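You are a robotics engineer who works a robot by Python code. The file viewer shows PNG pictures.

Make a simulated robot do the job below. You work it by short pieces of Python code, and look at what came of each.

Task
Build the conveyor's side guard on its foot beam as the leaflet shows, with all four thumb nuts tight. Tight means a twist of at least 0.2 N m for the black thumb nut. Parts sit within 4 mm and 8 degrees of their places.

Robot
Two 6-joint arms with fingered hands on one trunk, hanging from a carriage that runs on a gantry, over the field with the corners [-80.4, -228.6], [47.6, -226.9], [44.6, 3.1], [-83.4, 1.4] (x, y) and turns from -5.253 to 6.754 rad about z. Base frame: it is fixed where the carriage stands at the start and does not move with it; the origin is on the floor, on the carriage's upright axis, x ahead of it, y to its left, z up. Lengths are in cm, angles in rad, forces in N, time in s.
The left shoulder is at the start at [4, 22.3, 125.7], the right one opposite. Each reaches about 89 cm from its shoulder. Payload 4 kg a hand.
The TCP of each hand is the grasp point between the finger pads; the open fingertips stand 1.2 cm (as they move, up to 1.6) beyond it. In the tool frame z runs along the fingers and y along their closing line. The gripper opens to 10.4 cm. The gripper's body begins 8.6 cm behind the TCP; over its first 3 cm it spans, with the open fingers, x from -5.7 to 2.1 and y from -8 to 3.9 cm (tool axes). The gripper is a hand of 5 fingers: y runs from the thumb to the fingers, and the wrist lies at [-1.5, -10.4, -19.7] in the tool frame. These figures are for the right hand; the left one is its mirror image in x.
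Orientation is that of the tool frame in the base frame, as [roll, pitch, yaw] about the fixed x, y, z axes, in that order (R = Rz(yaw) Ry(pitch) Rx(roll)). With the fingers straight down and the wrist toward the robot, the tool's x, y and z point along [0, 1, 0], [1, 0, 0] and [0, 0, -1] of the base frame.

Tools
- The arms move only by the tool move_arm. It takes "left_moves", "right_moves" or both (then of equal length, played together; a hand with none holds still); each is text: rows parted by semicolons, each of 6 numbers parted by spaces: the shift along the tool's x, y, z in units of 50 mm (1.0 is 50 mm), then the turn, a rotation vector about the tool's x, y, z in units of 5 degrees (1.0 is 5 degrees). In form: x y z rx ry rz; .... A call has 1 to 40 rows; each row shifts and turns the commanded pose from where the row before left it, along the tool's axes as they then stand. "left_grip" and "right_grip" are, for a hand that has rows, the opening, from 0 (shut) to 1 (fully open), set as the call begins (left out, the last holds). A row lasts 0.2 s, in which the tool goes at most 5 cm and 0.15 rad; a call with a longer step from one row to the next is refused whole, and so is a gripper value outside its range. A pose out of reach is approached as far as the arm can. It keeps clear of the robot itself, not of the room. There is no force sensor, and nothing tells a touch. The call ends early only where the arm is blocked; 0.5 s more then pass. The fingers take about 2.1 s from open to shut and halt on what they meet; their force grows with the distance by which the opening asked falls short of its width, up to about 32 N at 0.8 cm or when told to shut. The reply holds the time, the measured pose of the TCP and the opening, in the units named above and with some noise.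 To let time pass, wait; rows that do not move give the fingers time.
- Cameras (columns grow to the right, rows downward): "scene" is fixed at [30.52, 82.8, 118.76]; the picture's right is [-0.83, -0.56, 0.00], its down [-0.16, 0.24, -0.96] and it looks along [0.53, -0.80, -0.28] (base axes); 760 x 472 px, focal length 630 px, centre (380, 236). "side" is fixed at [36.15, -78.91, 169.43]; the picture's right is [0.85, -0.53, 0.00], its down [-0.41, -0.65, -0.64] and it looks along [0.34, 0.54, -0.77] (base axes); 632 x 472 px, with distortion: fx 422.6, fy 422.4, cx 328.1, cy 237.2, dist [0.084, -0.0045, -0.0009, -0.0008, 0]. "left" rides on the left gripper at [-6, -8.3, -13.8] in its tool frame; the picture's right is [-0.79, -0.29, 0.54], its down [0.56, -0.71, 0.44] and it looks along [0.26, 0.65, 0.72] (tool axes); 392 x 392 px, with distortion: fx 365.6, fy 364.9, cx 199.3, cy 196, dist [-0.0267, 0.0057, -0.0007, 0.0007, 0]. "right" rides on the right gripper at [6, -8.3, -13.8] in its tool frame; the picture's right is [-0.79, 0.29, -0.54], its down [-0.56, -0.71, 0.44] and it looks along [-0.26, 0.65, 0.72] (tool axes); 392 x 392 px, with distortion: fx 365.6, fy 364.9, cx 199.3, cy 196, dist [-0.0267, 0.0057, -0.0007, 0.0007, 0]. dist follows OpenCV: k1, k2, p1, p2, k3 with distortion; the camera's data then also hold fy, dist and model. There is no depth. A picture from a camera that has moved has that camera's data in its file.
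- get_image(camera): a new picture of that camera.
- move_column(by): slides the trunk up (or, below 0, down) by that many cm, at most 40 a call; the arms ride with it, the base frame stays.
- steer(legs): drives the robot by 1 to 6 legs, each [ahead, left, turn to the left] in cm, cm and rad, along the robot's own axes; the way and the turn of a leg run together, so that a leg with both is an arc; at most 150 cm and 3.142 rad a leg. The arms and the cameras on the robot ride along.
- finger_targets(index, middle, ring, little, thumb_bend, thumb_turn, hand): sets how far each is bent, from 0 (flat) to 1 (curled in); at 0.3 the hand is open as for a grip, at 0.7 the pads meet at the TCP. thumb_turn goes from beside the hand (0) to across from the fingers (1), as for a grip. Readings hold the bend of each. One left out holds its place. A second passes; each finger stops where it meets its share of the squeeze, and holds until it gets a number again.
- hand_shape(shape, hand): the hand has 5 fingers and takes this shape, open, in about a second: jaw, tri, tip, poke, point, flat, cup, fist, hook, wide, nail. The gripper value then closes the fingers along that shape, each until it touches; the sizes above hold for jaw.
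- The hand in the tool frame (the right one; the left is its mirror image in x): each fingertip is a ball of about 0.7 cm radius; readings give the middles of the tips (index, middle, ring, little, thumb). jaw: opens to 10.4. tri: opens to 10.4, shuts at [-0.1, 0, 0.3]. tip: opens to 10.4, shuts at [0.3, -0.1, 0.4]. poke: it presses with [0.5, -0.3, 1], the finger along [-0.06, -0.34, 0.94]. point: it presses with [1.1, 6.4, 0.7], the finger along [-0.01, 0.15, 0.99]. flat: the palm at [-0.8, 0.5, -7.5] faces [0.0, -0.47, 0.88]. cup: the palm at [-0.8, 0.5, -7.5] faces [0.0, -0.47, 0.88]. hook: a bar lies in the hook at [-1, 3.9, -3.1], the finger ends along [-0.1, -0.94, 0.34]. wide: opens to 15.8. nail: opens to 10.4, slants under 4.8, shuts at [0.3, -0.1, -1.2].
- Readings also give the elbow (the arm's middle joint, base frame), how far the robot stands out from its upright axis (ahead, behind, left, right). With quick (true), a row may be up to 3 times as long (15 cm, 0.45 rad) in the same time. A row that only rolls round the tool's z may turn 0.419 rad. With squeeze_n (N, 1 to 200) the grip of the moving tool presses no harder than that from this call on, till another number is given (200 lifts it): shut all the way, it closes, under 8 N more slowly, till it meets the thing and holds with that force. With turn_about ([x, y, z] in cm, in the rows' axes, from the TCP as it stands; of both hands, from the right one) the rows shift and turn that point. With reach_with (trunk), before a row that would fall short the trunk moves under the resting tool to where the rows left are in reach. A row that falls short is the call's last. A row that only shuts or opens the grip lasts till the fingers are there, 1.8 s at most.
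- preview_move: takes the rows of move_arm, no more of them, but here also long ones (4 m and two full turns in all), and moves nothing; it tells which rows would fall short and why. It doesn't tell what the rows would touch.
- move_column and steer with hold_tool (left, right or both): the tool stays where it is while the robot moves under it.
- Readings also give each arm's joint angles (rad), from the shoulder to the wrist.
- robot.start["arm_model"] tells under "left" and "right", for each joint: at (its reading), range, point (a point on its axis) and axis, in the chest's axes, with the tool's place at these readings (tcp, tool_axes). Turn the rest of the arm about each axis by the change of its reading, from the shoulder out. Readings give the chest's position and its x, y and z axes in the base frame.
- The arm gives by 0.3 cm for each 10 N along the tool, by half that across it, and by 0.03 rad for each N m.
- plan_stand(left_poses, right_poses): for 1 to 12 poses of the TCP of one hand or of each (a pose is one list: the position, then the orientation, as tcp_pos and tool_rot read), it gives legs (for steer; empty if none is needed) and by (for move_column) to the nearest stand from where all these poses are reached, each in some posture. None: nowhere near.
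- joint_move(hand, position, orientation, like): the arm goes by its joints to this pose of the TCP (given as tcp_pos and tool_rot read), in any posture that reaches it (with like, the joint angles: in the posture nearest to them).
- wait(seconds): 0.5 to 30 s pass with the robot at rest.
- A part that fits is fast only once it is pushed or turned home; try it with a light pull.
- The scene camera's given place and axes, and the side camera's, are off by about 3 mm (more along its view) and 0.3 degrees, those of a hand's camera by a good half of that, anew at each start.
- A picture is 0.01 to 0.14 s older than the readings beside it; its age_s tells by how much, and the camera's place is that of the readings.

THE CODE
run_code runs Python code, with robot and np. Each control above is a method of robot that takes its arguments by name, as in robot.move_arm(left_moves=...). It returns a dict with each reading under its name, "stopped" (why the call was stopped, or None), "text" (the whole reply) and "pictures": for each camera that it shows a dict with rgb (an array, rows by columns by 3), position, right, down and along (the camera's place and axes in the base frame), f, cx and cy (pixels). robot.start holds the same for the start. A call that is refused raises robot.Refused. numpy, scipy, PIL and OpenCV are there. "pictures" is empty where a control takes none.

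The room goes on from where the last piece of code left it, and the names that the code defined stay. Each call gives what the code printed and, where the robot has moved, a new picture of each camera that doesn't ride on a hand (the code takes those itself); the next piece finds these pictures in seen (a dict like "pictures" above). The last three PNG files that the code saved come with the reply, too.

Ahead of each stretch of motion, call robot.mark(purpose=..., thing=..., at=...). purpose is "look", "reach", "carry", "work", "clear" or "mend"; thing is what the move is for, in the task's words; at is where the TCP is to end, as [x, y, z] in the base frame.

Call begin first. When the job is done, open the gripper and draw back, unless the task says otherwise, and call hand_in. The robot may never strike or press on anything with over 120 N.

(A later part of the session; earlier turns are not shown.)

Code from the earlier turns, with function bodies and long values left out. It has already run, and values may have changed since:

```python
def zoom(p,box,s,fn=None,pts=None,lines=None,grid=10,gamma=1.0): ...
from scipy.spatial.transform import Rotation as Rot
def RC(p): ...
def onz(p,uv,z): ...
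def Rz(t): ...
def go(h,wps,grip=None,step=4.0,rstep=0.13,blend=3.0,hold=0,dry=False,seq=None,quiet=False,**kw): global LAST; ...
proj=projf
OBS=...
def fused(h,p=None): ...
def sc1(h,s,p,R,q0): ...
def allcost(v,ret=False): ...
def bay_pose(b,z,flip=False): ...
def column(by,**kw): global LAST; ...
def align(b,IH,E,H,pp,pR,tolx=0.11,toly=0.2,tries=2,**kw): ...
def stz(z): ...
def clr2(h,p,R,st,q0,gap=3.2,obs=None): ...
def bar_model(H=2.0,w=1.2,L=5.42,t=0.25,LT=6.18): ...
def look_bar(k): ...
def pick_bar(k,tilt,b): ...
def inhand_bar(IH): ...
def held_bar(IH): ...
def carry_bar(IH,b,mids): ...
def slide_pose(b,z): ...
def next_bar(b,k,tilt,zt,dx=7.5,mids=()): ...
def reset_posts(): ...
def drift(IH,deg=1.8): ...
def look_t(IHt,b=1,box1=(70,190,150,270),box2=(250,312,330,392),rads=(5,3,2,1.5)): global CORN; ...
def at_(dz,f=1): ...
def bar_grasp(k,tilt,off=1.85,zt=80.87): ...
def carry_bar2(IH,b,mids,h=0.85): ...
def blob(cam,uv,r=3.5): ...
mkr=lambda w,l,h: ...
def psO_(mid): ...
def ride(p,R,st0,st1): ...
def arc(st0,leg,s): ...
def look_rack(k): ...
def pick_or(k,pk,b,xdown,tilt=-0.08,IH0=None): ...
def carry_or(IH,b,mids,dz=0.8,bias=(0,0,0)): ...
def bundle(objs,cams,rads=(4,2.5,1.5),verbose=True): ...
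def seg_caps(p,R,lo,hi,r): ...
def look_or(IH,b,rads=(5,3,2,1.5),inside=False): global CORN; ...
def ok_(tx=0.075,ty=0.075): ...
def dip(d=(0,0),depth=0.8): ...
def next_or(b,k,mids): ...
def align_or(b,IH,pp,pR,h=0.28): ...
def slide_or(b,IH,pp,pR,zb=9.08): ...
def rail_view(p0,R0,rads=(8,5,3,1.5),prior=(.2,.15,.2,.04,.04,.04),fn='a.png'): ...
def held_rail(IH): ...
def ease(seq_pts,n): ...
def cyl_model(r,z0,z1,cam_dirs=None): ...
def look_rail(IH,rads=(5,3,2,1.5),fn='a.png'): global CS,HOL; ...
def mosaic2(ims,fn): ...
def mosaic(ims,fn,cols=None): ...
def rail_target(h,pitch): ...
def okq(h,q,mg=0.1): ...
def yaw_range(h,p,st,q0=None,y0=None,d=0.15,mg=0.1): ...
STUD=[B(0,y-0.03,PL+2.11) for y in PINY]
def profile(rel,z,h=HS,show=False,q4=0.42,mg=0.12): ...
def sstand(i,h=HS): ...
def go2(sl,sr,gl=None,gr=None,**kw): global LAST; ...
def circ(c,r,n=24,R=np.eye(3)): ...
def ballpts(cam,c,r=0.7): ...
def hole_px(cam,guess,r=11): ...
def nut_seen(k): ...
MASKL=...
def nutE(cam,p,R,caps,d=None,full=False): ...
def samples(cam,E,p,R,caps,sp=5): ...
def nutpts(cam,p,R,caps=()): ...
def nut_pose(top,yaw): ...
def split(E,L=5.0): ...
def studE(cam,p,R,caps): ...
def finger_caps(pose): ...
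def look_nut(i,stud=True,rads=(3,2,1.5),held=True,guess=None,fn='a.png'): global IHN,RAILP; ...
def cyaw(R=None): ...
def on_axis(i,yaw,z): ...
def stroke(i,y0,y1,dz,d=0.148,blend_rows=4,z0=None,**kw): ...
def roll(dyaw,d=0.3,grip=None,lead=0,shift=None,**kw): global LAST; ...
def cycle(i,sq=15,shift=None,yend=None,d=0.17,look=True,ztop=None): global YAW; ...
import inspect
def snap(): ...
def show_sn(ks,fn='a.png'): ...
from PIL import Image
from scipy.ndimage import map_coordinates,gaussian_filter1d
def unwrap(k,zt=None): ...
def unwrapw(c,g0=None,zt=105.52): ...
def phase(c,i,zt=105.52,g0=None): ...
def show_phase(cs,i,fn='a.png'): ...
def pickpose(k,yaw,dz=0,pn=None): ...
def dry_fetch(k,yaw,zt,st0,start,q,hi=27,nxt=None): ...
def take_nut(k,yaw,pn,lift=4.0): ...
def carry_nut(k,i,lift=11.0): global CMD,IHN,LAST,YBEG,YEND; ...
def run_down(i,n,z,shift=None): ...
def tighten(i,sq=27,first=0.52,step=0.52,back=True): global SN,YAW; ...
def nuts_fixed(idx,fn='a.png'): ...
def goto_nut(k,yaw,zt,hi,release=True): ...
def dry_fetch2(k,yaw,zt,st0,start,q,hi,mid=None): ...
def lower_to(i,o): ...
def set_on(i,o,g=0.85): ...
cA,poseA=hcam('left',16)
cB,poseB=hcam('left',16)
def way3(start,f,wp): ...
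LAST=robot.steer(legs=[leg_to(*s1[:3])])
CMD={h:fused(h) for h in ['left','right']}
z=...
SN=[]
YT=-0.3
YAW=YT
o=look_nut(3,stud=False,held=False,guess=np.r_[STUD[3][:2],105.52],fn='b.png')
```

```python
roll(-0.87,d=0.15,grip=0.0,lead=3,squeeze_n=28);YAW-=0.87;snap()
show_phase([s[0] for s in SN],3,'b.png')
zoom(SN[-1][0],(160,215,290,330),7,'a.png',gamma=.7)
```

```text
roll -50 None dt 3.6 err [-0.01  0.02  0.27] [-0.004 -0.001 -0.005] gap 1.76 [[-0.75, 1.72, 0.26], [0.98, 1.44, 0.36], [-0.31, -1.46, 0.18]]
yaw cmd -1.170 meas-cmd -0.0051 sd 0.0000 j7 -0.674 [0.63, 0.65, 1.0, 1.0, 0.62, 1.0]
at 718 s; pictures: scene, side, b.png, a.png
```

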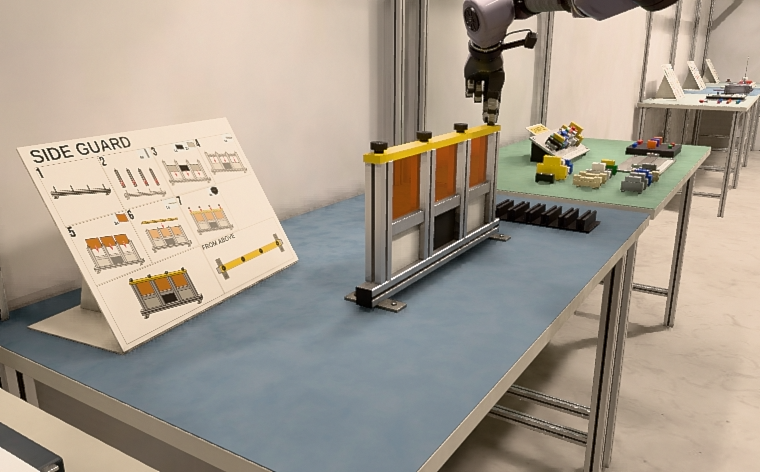

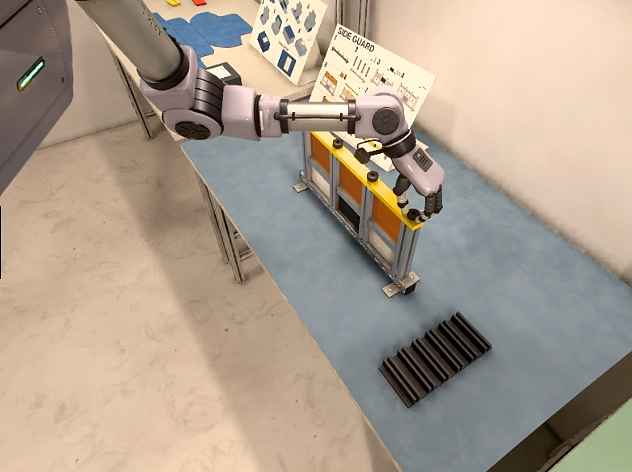

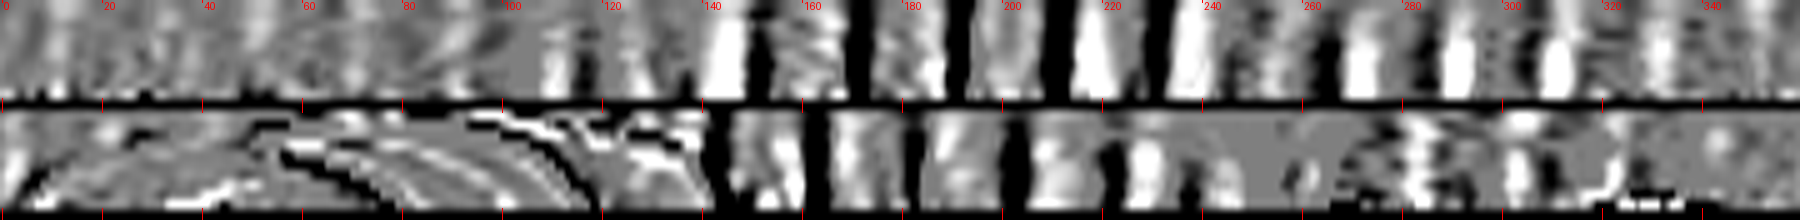

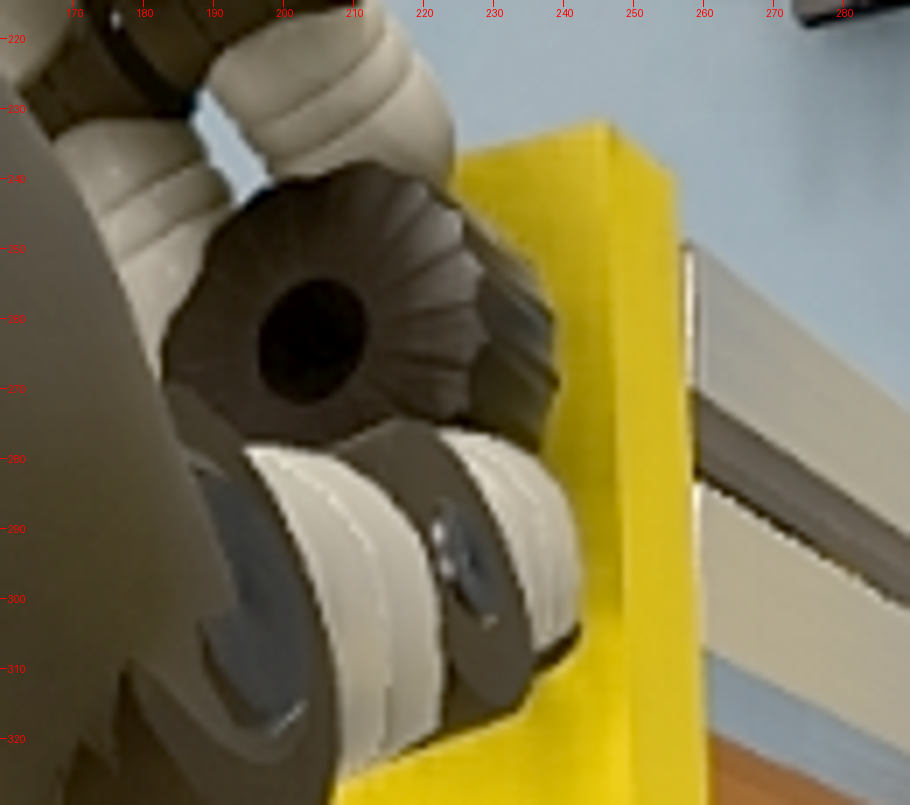

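```python
roll(-0.44,d=0.15);YAW-=0.44;snap()
show_phase([s[0] for s in SN],3,'b.png')
zoom(SN[-1][0],(160,215,290,330),7,'a.png',gamma=.7)
```

```text
roll -25 None dt 1.2 err [ 0.04 -0.08  0.2 ] [-0.001 -0.002  0.003] gap 1.73 [[-0.72, 1.72, 0.42], [1.02, 1.22, 0.26], [-0.24, -1.56, 0.16]]
yaw cmd -1.610 meas-cmd 0.0032 sd 0.0000 j7 -1.161 [0.62, 0.66, 1.0, 1.0, 0.62, 1.0]
at 720 s; pictures: scene, side, b.png, a.png
```

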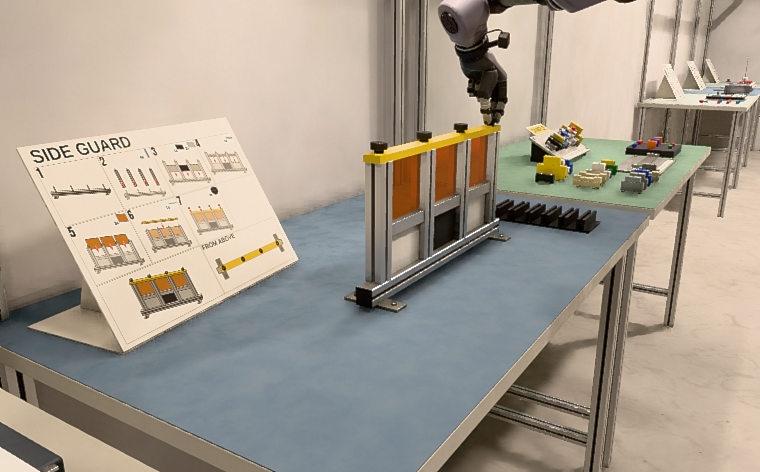

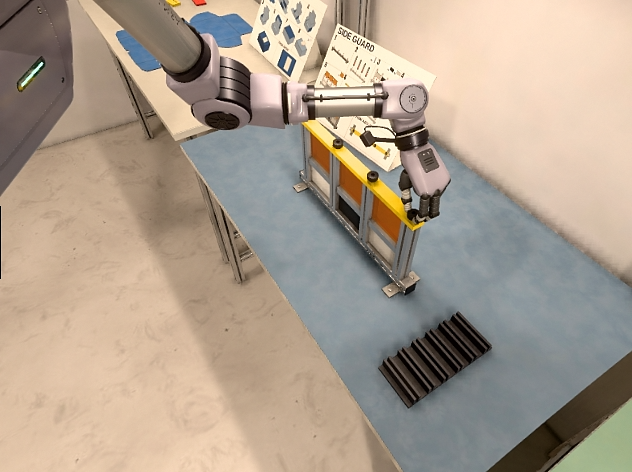

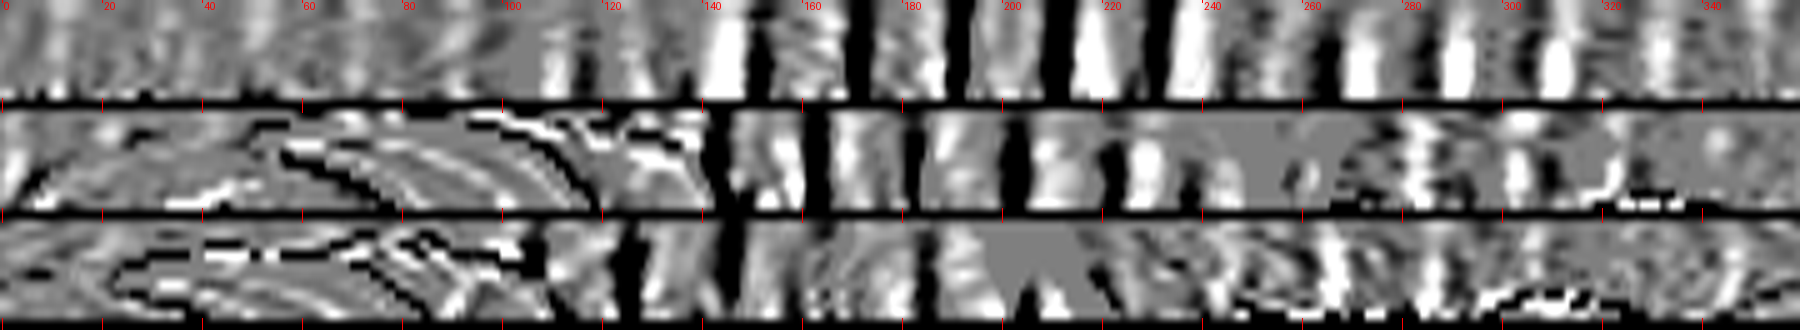

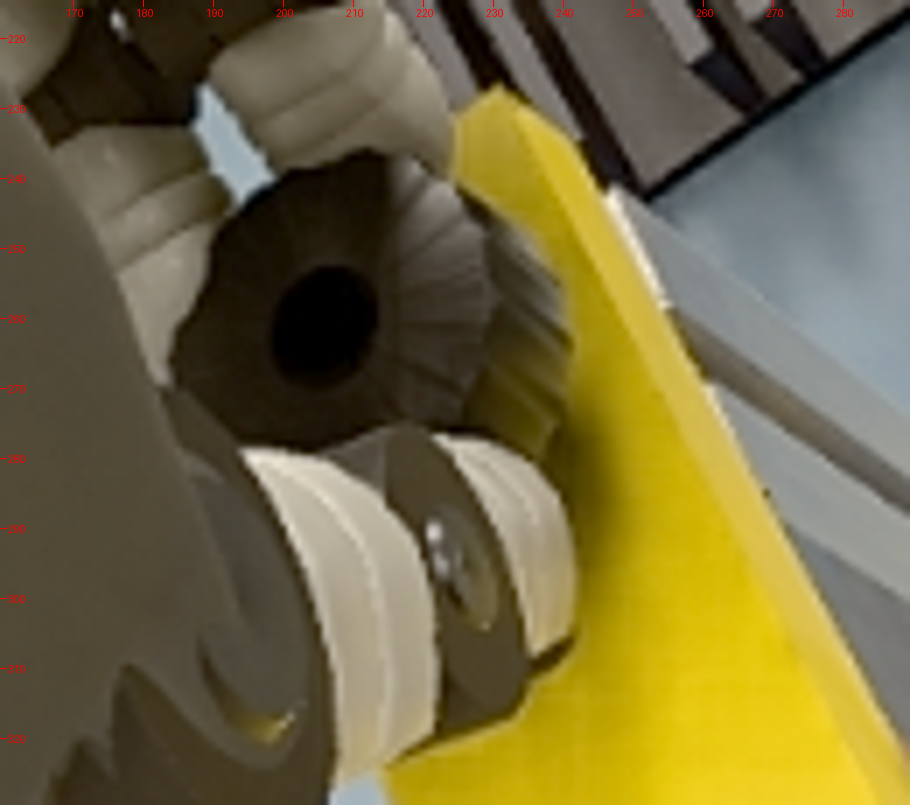

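```python
roll(-0.31,d=0.12);YAW-=0.31;snap()
show_phase([s[0] for s in SN],3,'b.png')
zoom(SN[-1][0],(160,215,290,330),7,'a.png',gamma=.7)
```

```text
roll -18 None dt 1.3 err [ 0.19 -0.82  0.45] [-0.012 -0.005 -0.005] gap 0.89 [[-0.7, 1.21, 0.31], [0.97, 0.68, 0.14], [0.93, 0.47, -0.58]]
yaw cmd -1.920 meas-cmd -0.0057 sd 0.0000 j7 -1.491 [0.67, 0.71, 1.0, 1.0, 0.69, 1.0]
at 721 s; pictures: scene, side, b.png, a.png
```

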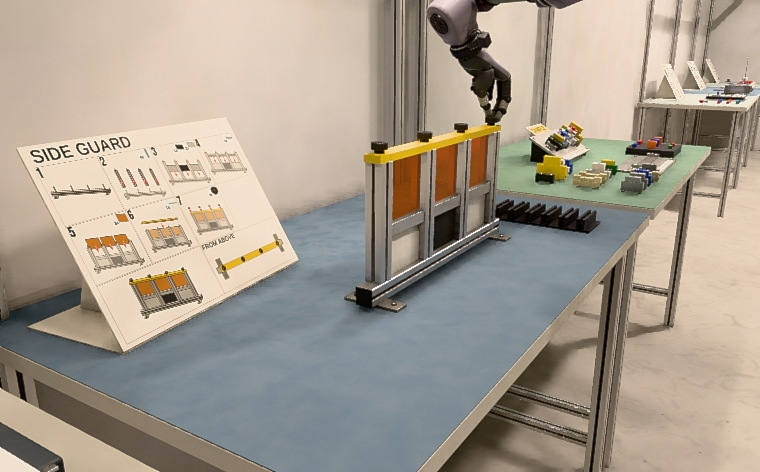

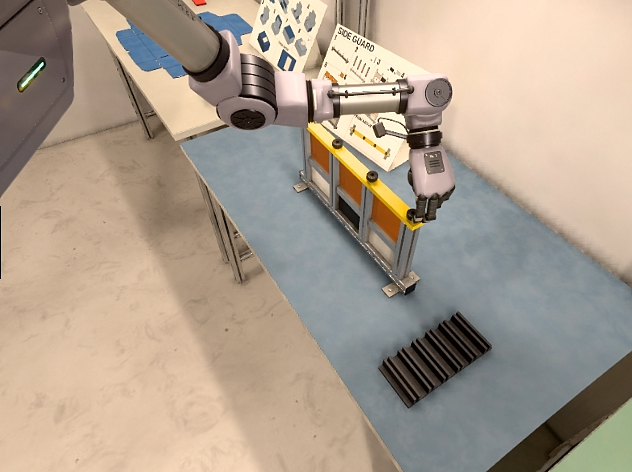

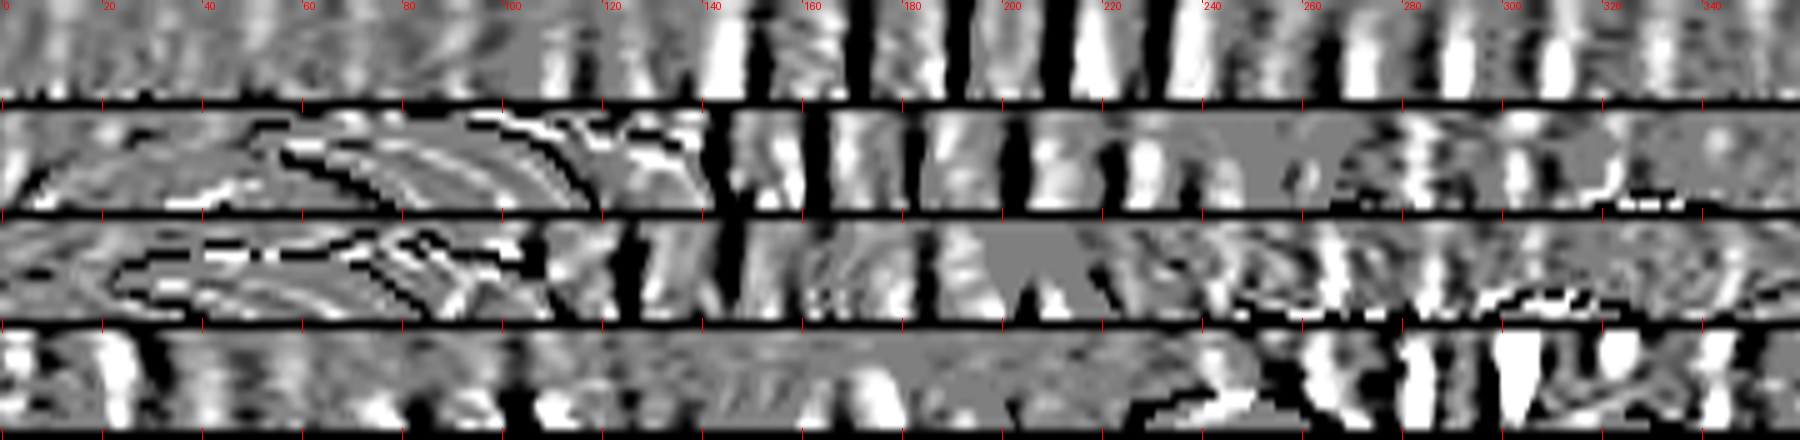

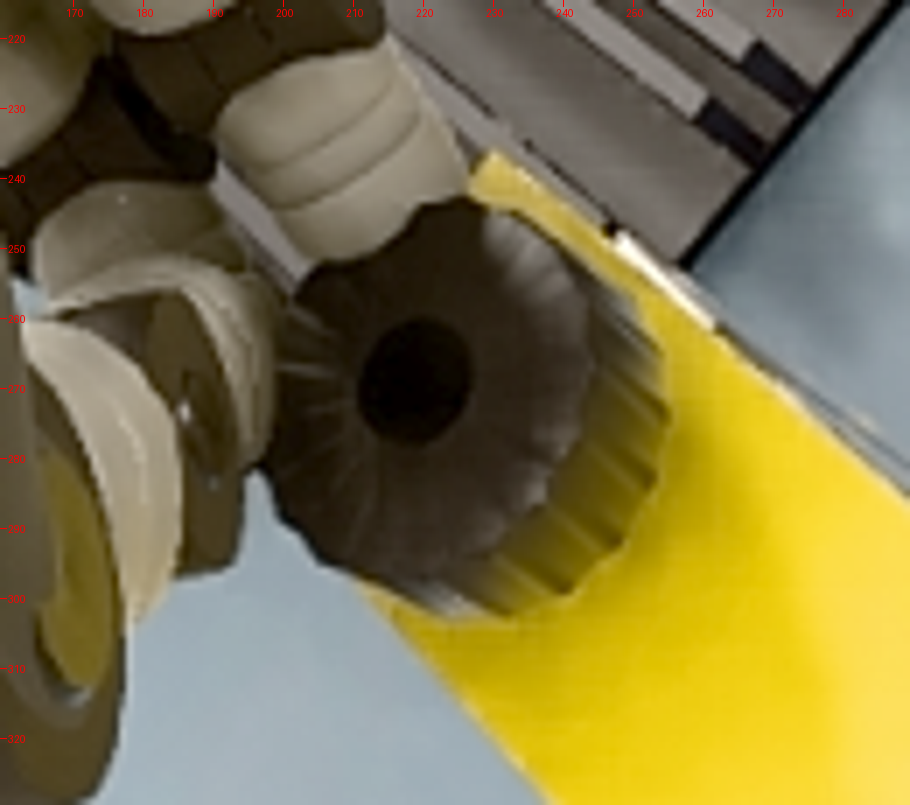

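```python
robot.mark(purpose='mend',thing='thumb nut',at=[83.1,-37.3,105.3])
p,R=CMD['left']
go('left',None,seq=[(p,R)]*4+[(p+[0,0,-0.13],R)],grip=0.40,quiet=True);print(LAST['left_fingertips'])
SN=[];snap()
o=look_nut(3,stud=False,held=False,guess=np.r_[STUD[3][:2],105.52])
print(hole_px(SN[0][0],(203,265)),fused('left')[0])
```

```text
left t 723.0 at [ 83.08 -37.06 105.19] err [0.05 0.05 0.13] rot err [-0.001  0.001 -0.003] gap 4.36 bend [0.54, 0.54, 0.95, 0.96, 0.53, 1.0] chest z 160.69
[[-0.81, 2.77, 0.36], [1.06, 2.78, 0.37], [2.63, -0.68, -5.57], [4.24, -0.87, -6.29], [0.01, -2.92, 0.31]]
yaw cmd -1.920 meas-cmd -0.0029 sd 0.0000 j7 -1.494 [0.54, 0.54, 0.95, 0.96, 0.53, 1.0]
bundle [(0, 'rail', 82, 0.5), (0, 'nut', 41, 0.25), (1, 'rail', 66, 0.3), (1, 'nut', 19, 0.13), (2, 'rail', 61, 0.19)]
 cam shifts [[0.04, -0.34, -0.44], [0.02, 0.01, 0.06], [-0.06, 0.01, -0.03]]
nut top [ 83.082 -37.372 105.425] tilt [ 0.6 -1.8] | bottom rel stud tip [ 0.   -0.03 -0.86] | over rail -0.07
stud [ 83.13 -37.32 104.61] [0. 0. 0.] rail moved [ 0.08 -0.   -0.  ] nut in tool (raw pose) [ 0.14  0.19 -0.25] (registered) [-0.02 -0.11 -0.69]
(array([201.469, 263.864]), np.float64(244.46875)) [ 83.017 -37.148 105.177]
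at 723 s; pictures: scene, side, a.png
```

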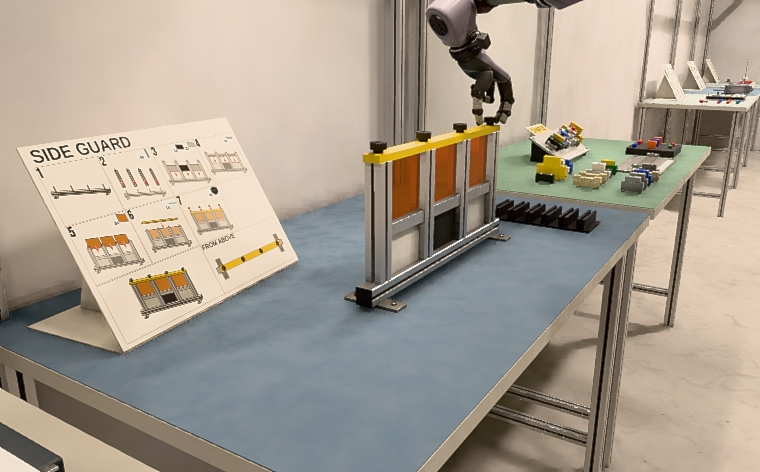

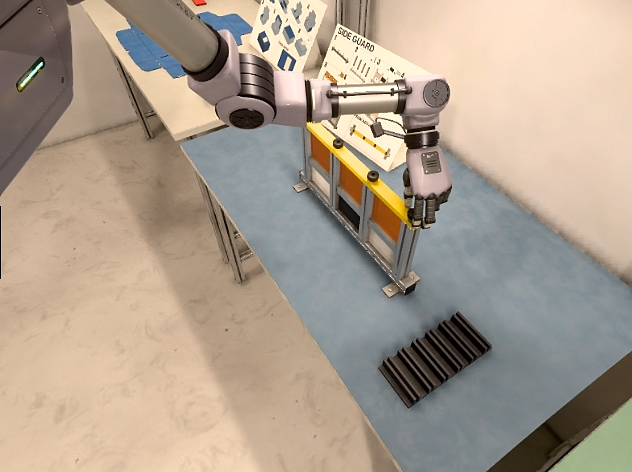

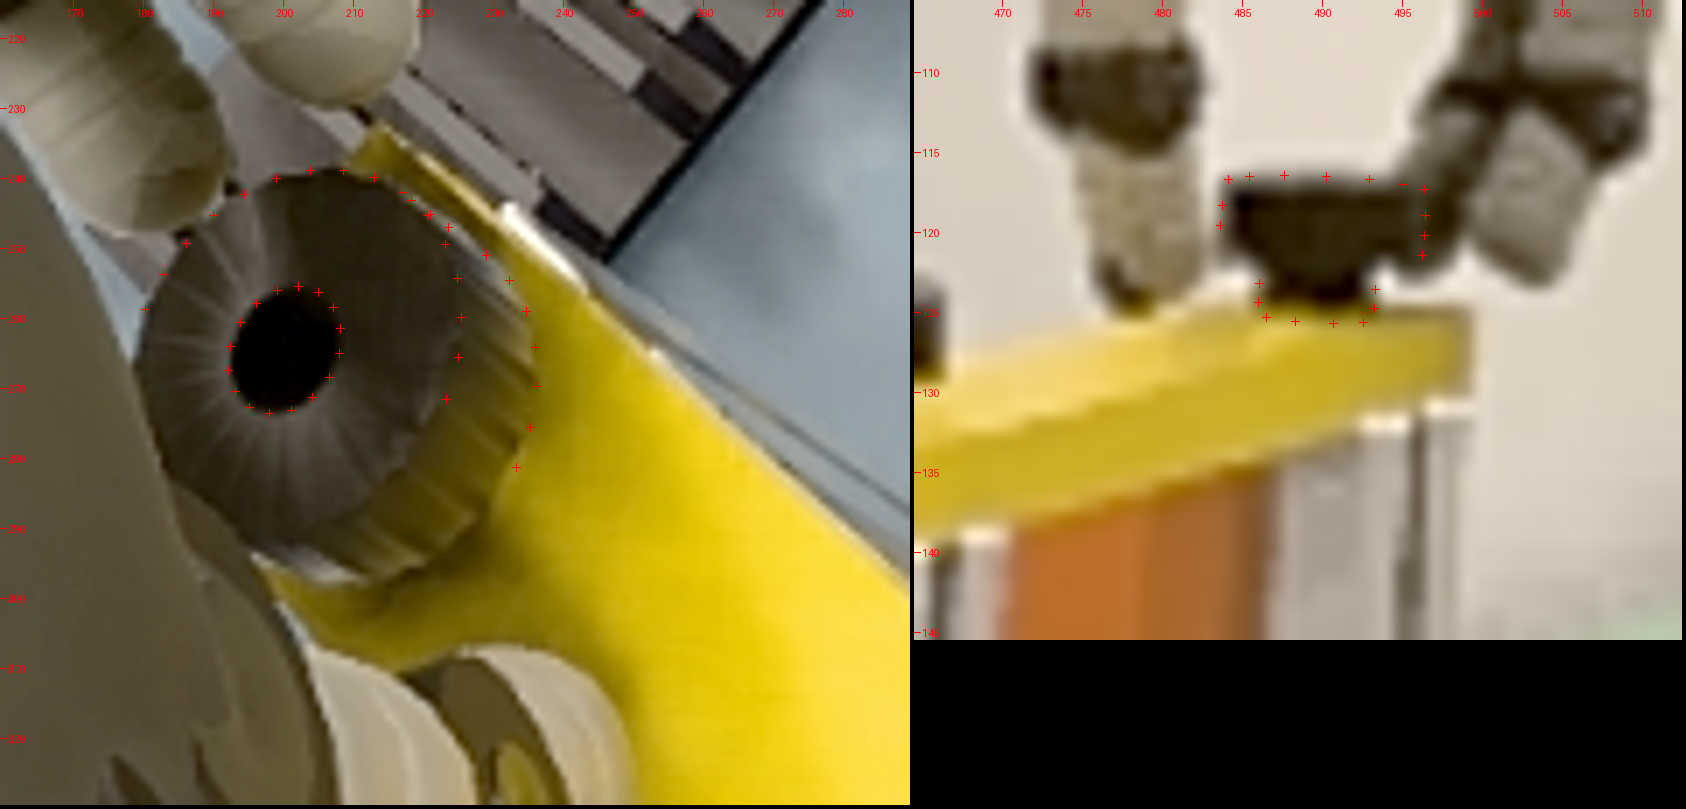

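```python
p,R=CMD['left']
go('left',None,seq=[(p+[-0.075,0.027,0.06],R)]*4,grip=0.0,squeeze_n=28,quiet=True);print(LAST['left_fingertips']);snap()
roll(-0.44,d=0.13);YAW-=0.44;snap()
show_phase([s[0] for s in SN],3,'b.png')
mosaic([zoom(s[0],(160,215,290,330),6,None,gamma=.6) for s in SN[1:]],'a.png',2)
```

```text
left t 725.5 at [ 82.98 -37.05 105.25] err [0.02 0.03 0.13] rot err [-0.001  0.001 -0.006] gap 1.8 bend [0.64, 0.64, 1.0, 1.0, 0.62, 1.0] chest z 160.69
[[-0.72, 1.54, 0.28], [0.96, 1.62, 0.27], [2.69, -0.55, -6.44], [4.16, -0.76, -6.84], [0.0, -1.58, 0.22]]
yaw cmd -1.920 meas-cmd -0.0065 sd 0.0000 j7 -1.492 [0.64, 0.64, 1.0, 1.0, 0.62, 1.0]
roll -25 None dt 1.5 err [ 0.06 -0.17  0.16] [0.    0.001 0.   ] gap 1.69 [[-0.7, 1.71, 0.43], [0.99, 1.55, 0.32], [-0.49, -1.5, 0.15]]
yaw cmd -2.360 meas-cmd 0.0009 sd 0.0000 j7 -1.939 [0.63, 0.65, 1.0, 1.0, 0.63, 0.98]
at 727 s; pictures: scene, side, b.png, a.png
```

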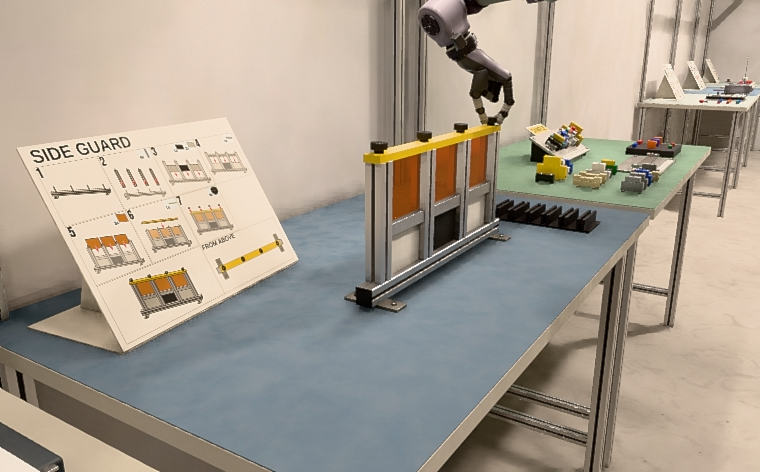

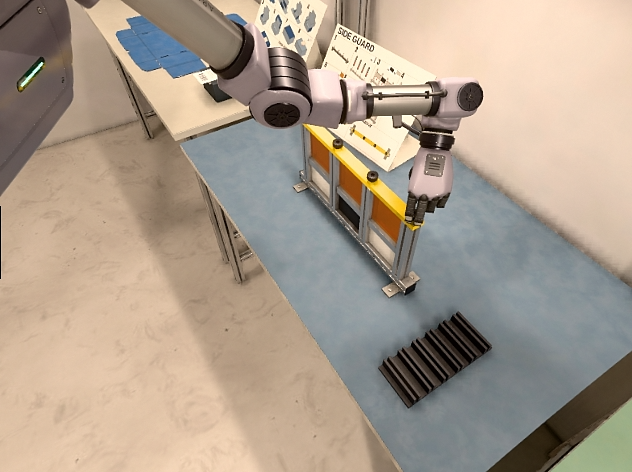

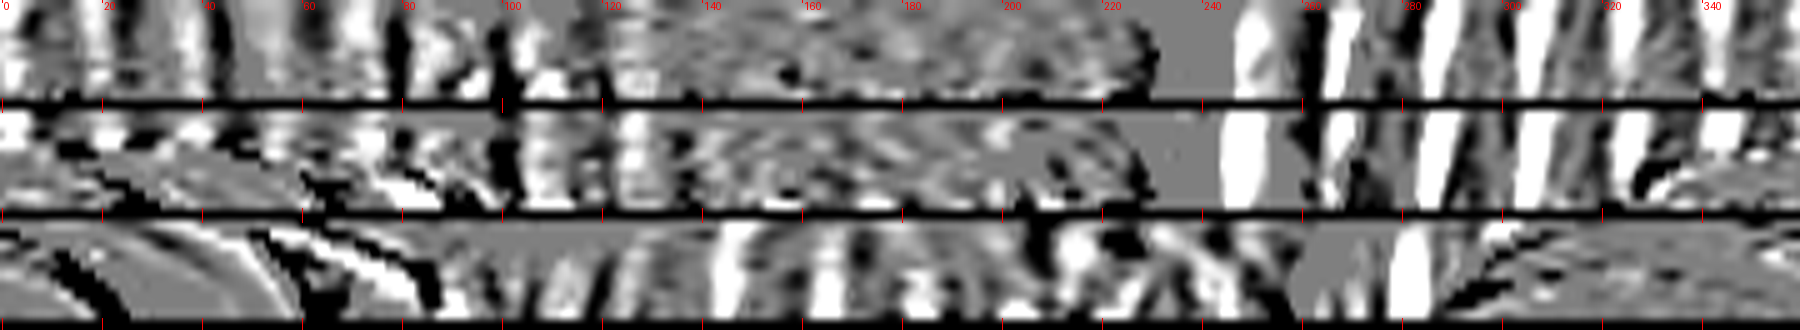

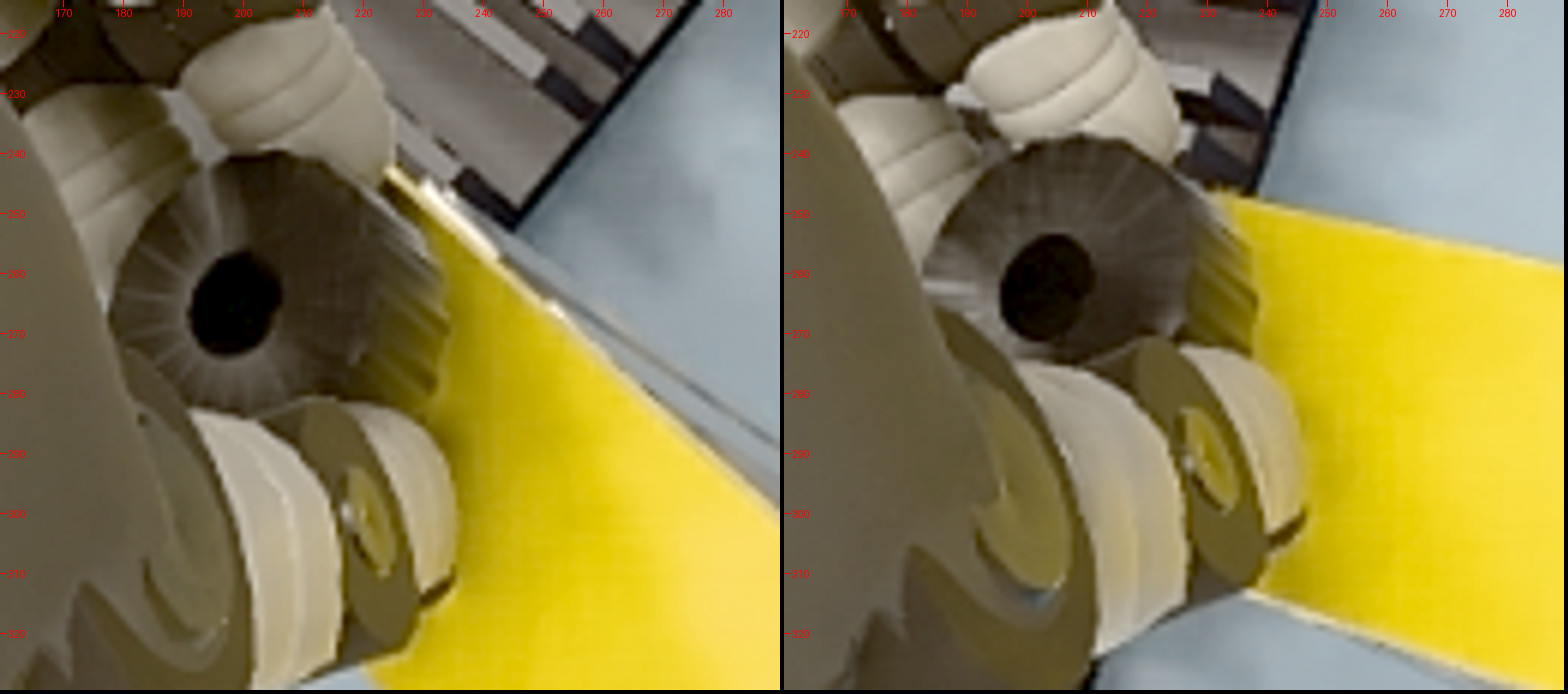

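```python
roll(-0.27,d=0.1);YAW-=0.27;snap()
show_phase([s[0] for s in SN],3,'b.png')
mosaic([zoom(s[0],(160,215,290,330),6,None,gamma=.6) for s in SN[2:]],'a.png',2)
```

```text
roll -15 None dt 1.3 err [-0.16  0.69  0.03] [ 0.006  0.009 -0.004] gap 1.66 [[-0.62, 0.74, 0.05], [1.02, 1.78, 0.4], [0.33, -1.17, 0.1]]
yaw cmd -2.630 meas-cmd -0.0044 sd 0.0000 j7 -2.239 [0.71, 0.62, 1.0, 1.0, 0.63, 1.0]
at 728 s; pictures: scene, side, b.png, a.png
```

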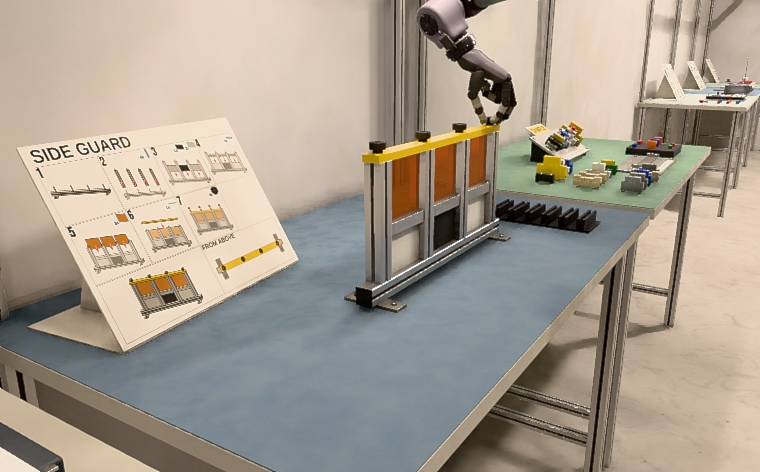

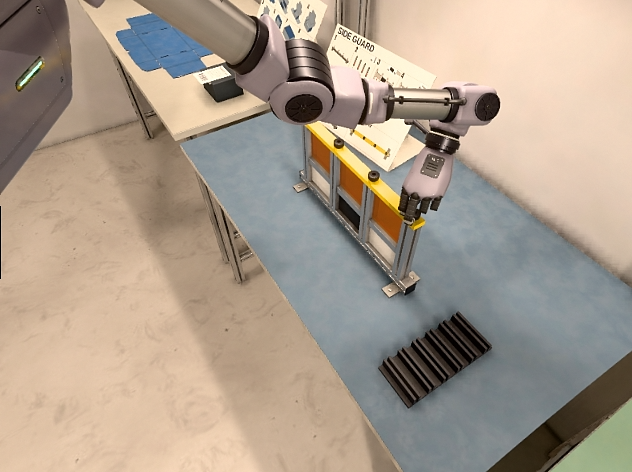

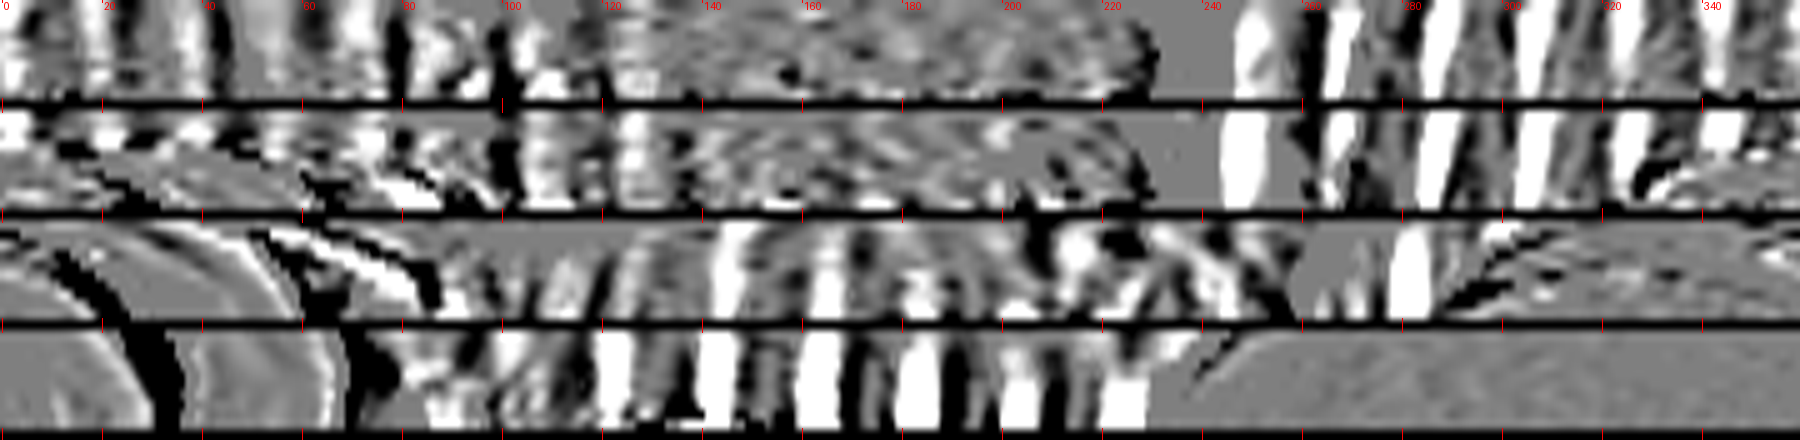

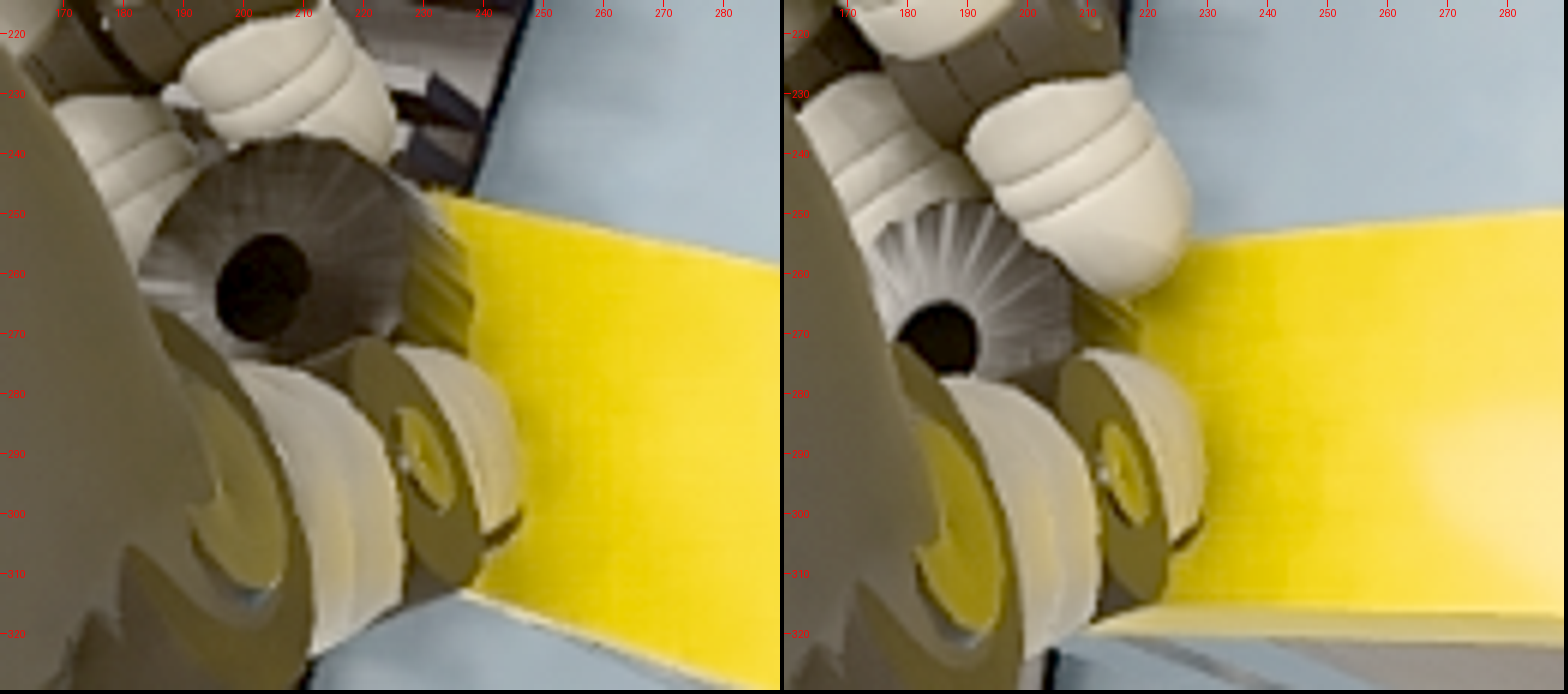

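```python
import cv2
from scipy.optimize import least_squares
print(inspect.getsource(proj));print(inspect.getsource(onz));print(type(MASKL),getattr(MASKL,'shape',None),OBS['table'])
mosaic([zoom(s[0],(0,0,392,392),1.5,None) if False else Image.fromarray(s[0]['rgb']).resize((490,490)) for s in SN],'a.png',4)
```

```text
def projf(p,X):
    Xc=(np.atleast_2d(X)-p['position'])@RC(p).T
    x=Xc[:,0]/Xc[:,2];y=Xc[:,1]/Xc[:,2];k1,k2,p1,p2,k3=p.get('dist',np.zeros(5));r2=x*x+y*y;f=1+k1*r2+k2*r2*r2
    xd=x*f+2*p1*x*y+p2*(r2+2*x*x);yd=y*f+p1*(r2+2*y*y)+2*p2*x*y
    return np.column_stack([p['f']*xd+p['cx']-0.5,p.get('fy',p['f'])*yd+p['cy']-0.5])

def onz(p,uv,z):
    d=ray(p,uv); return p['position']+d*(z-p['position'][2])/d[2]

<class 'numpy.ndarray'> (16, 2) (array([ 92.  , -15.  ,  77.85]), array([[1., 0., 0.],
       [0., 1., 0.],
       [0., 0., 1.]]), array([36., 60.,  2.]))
at 728 s; pictures: a.png
```

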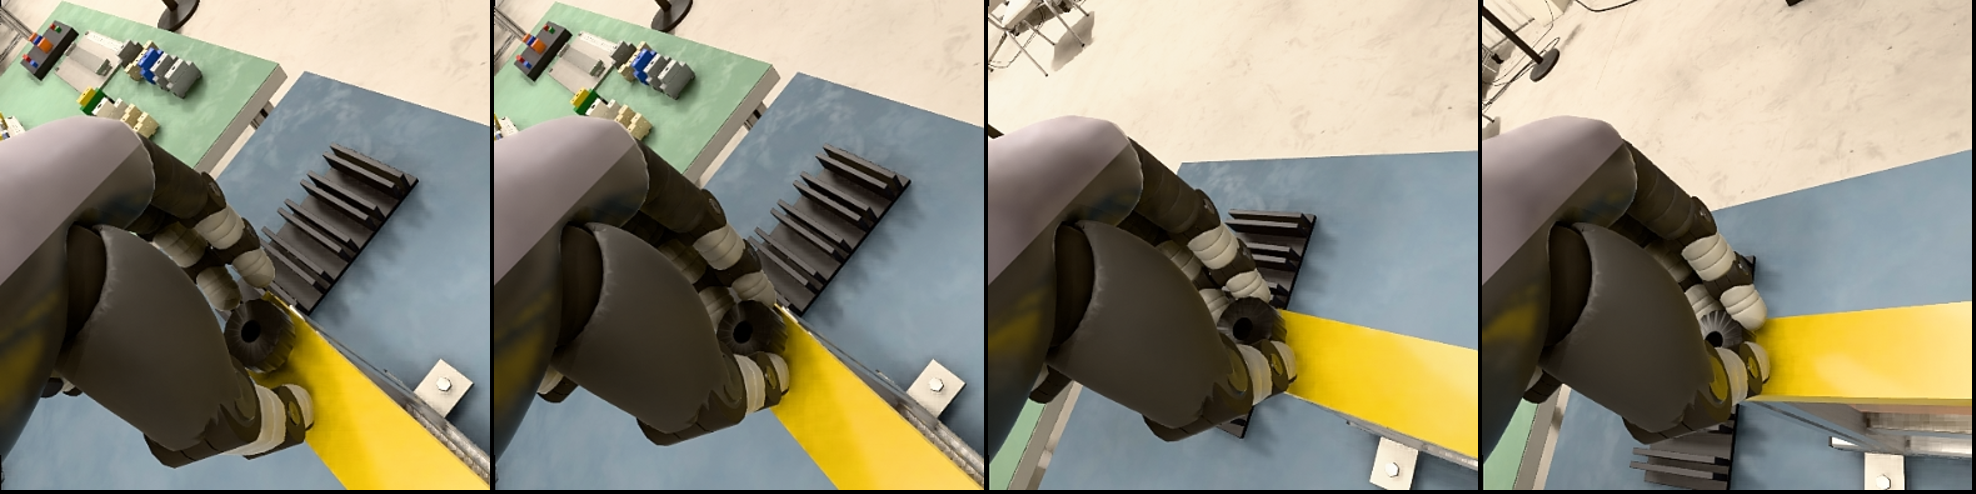

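```python
from scipy.ndimage import gaussian_filter,binary_erosion
def rays(c,uv):
    K=np.array([[c['f'],0,c['cx']-0.5],[0,c.get('fy',c['f']),c['cy']-0.5],[0,0,1]])
    n=cv2.undistortPoints(np.asarray(uv,float).reshape(-1,1,2),K,np.array(c['dist'],float)).reshape(-1,2)
    return np.c_[n,np.ones(len(n))]@RC(c)
def masks(c):
    im=gaussian_filter(c['rgb'].astype(float),(1,1,0));r,g,b=im[...,0],im[...,1],im[...,2]
    blue=(b>r+12)&(b>g)&(b>70);floor=(r>190)&(g>175)&(b>150)&(r-b<55)&(r>b+5)
    yy,xx=np.mgrid[:392,:392];floor&=yy<200
    hm=np.zeros((392,392),np.uint8);cv2.fillPoly(hm,[MASKL.astype(np.int32)],1)
    return blue&(hm==0),floor&(hm==0)
def hp(c,m):
    g=c['rgb'].astype(float).mean(2);w=m.astype(float)
    return (gaussian_filter(g*w,0.8)/(gaussian_filter(w,0.8)+1e-6)-gaussian_filter(g*w,5)/(gaussian_filter(w,5)+1e-6))*w
def relrot(c1,c2,pv):
    M1=[binary_erosion(m,iterations=3) for m in masks(c1)];M2=[binary_erosion(m,iterations=3) for m in masks(c2)]
    D=[]
    for m1,m2,z in zip(M1,M2,(79.85,0.0)):
        h1,h2=hp(c1,m1),hp(c2,m2);yy,xx=np.nonzero(binary_erosion(m1,iterations=2));uv=np.c_[xx,yy]
        d=rays(c1,uv);X=c1['position']+d*((z-c1['position'][2])/d[:,2])[:,None];ok=d[:,2]<-0.15
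        u2=proj(c2,X);m2e=binary_erosion(m2,iterations=6)
        ok&=(u2>2).all(1)&(u2<389).all(1);ok[ok]&=m2e[u2[ok,1].astype(int),u2[ok,0].astype(int)]
        D.append((X[ok],h1[yy,xx][ok],h2))
    def res(x,s):
        A=Rot.from_rotvec(x[:3]*1e-3).as_matrix();out=[]
        for X,v,h2 in D:
            Y=(X-pv-x[3:]*0.1)@A+pv;u=proj(c2,Y);out.append(map_coordinates(h2,[u[:,1],u[:,0]],order=1)-v)
        return np.r_[np.concatenate(out),x*0.3]
    x=np.zeros(6);r=least_squares(res,x,args=(0,),loss='soft_l1',f_scale=1.0,diff_step=None,x_scale=1.0,jac='3-point')
    return r.x,[len(d[0]) for d in D],np.corrcoef(np.concatenate([d[1] for d in D]),res(r.x,0)[:-6]+np.concatenate([d[1] for d in D]))[0,1]
def truelag(a,b,dyaw):
    (c1,p1),(c2,p2)=a,b
    x,n,cc=relrot(c1,c2,p2[0]);read=Rot.from_matrix(p2[1]@(Rz(dyaw)@p1[1]).T).as_rotvec()*1e3
    print('read',read.round(1),'correction',x[:3].round(1),(x[3:]*.1).round(2),'-> true lag (mrad)',(read+x[:3]).round(1),n,round(cc,2))
truelag((cB,poseB),(cA,poseA),0)
S=[(s[0],s[1]) for s in SN]
truelag(S[0],S[1],0);truelag(S[0],S[2],-0.44);truelag(S[1],S[2],-0.44);truelag(S[2],S[3],-0.27)
```

```text
read [-1.4  1.8 11.7] correction [ 0.6 -1.1  0.4] [ 0.01 -0.07 -0.03] -> true lag (mrad) [-0.8  0.7 12.1] [35008, 18022] 0.92
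read [-1.4  0.2 -3.1] correction [1.4 0.3 1.6] [ 0.    0.1  -0.03] -> true lag (mrad) [ 0.   0.5 -1.5] [26648, 11172] 0.97
read [ 0.1 -0.3  4.3] correction [-2.  -1.7  2. ] [-0.01  0.07 -0.02] -> true lag (mrad) [-1.9 -2.   6.3] [10831, 6300] 0.94
read [ 1.3 -1.   7.4] correction [-3.8 -2.3 -0.1] [ 0.   -0.05 -0.01] -> true lag (mrad) [-2.5 -3.4  7.3] [10877, 6511] 0.93
read [ 5.7  8.8 -4.5] correction [4.3 3.9 0.5] [-0.04 -0.09 -0.05] -> true lag (mrad) [10.1 12.6 -4. ] [12781, 18676] 0.94
at 728 s; pictures: none, as the robot has not moved
```

```python
robot.mark(purpose='mend',thing='thumb nut',at=[83.1,-37.3,105.4])
YT=-0.35
roll(YT-YAW,d=0.33,grip=0.44,lead=3,shift=(0.07,0.03,0.08));YAW=YT
SN=[];snap()
o=look_nut(3,stud=False,held=False,guess=np.r_[STUD[3][:2],105.52])
print(hole_px(SN[0][0],(203,265)),fused('left')[0])
```

```text
roll 131 None dt 3.7 err [ 0.11 -0.06  0.25] [-0.003 -0.004 -0.006] gap 4.68 [[-0.85, 3.01, 0.45], [0.94, 3.01, 0.39], [0.04, -3.09, 0.39]]
yaw cmd -0.350 meas-cmd -0.0054 sd 0.0000 j7 0.318 [0.52, 0.52, 0.95, 0.96, 0.51, 1.0]
bundle [(0, 'rail', 24, 0.33), (0, 'nut', 44, 0.22), (1, 'rail', 67, 0.34), (1, 'nut', 21, 0.23), (2, 'rail', 34, 0.18)]
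 cam shifts [[0.07, -0.02, -0.2], [0.03, 0.01, 0.05], [-0.08, 0.03, -0.02]]
nut top [ 83.217 -37.365 105.5  ] tilt [-0.3 -0.1] | bottom rel stud tip [ 0.09 -0.05 -0.79] | over rail 0.0
stud [ 83.13 -37.32 104.61] [0. 0. 0.] rail moved [ 0.04 -0.04  0.01] nut in tool (raw pose) [ 0.03  0.18 -0.04] (registered) [ 0.03  0.11 -0.25]
(array([203.134, 263.938]), np.float64(211.70833333333334)) [ 83.036 -37.329 105.456]
at 732 s; pictures: scene, side, a.png
```

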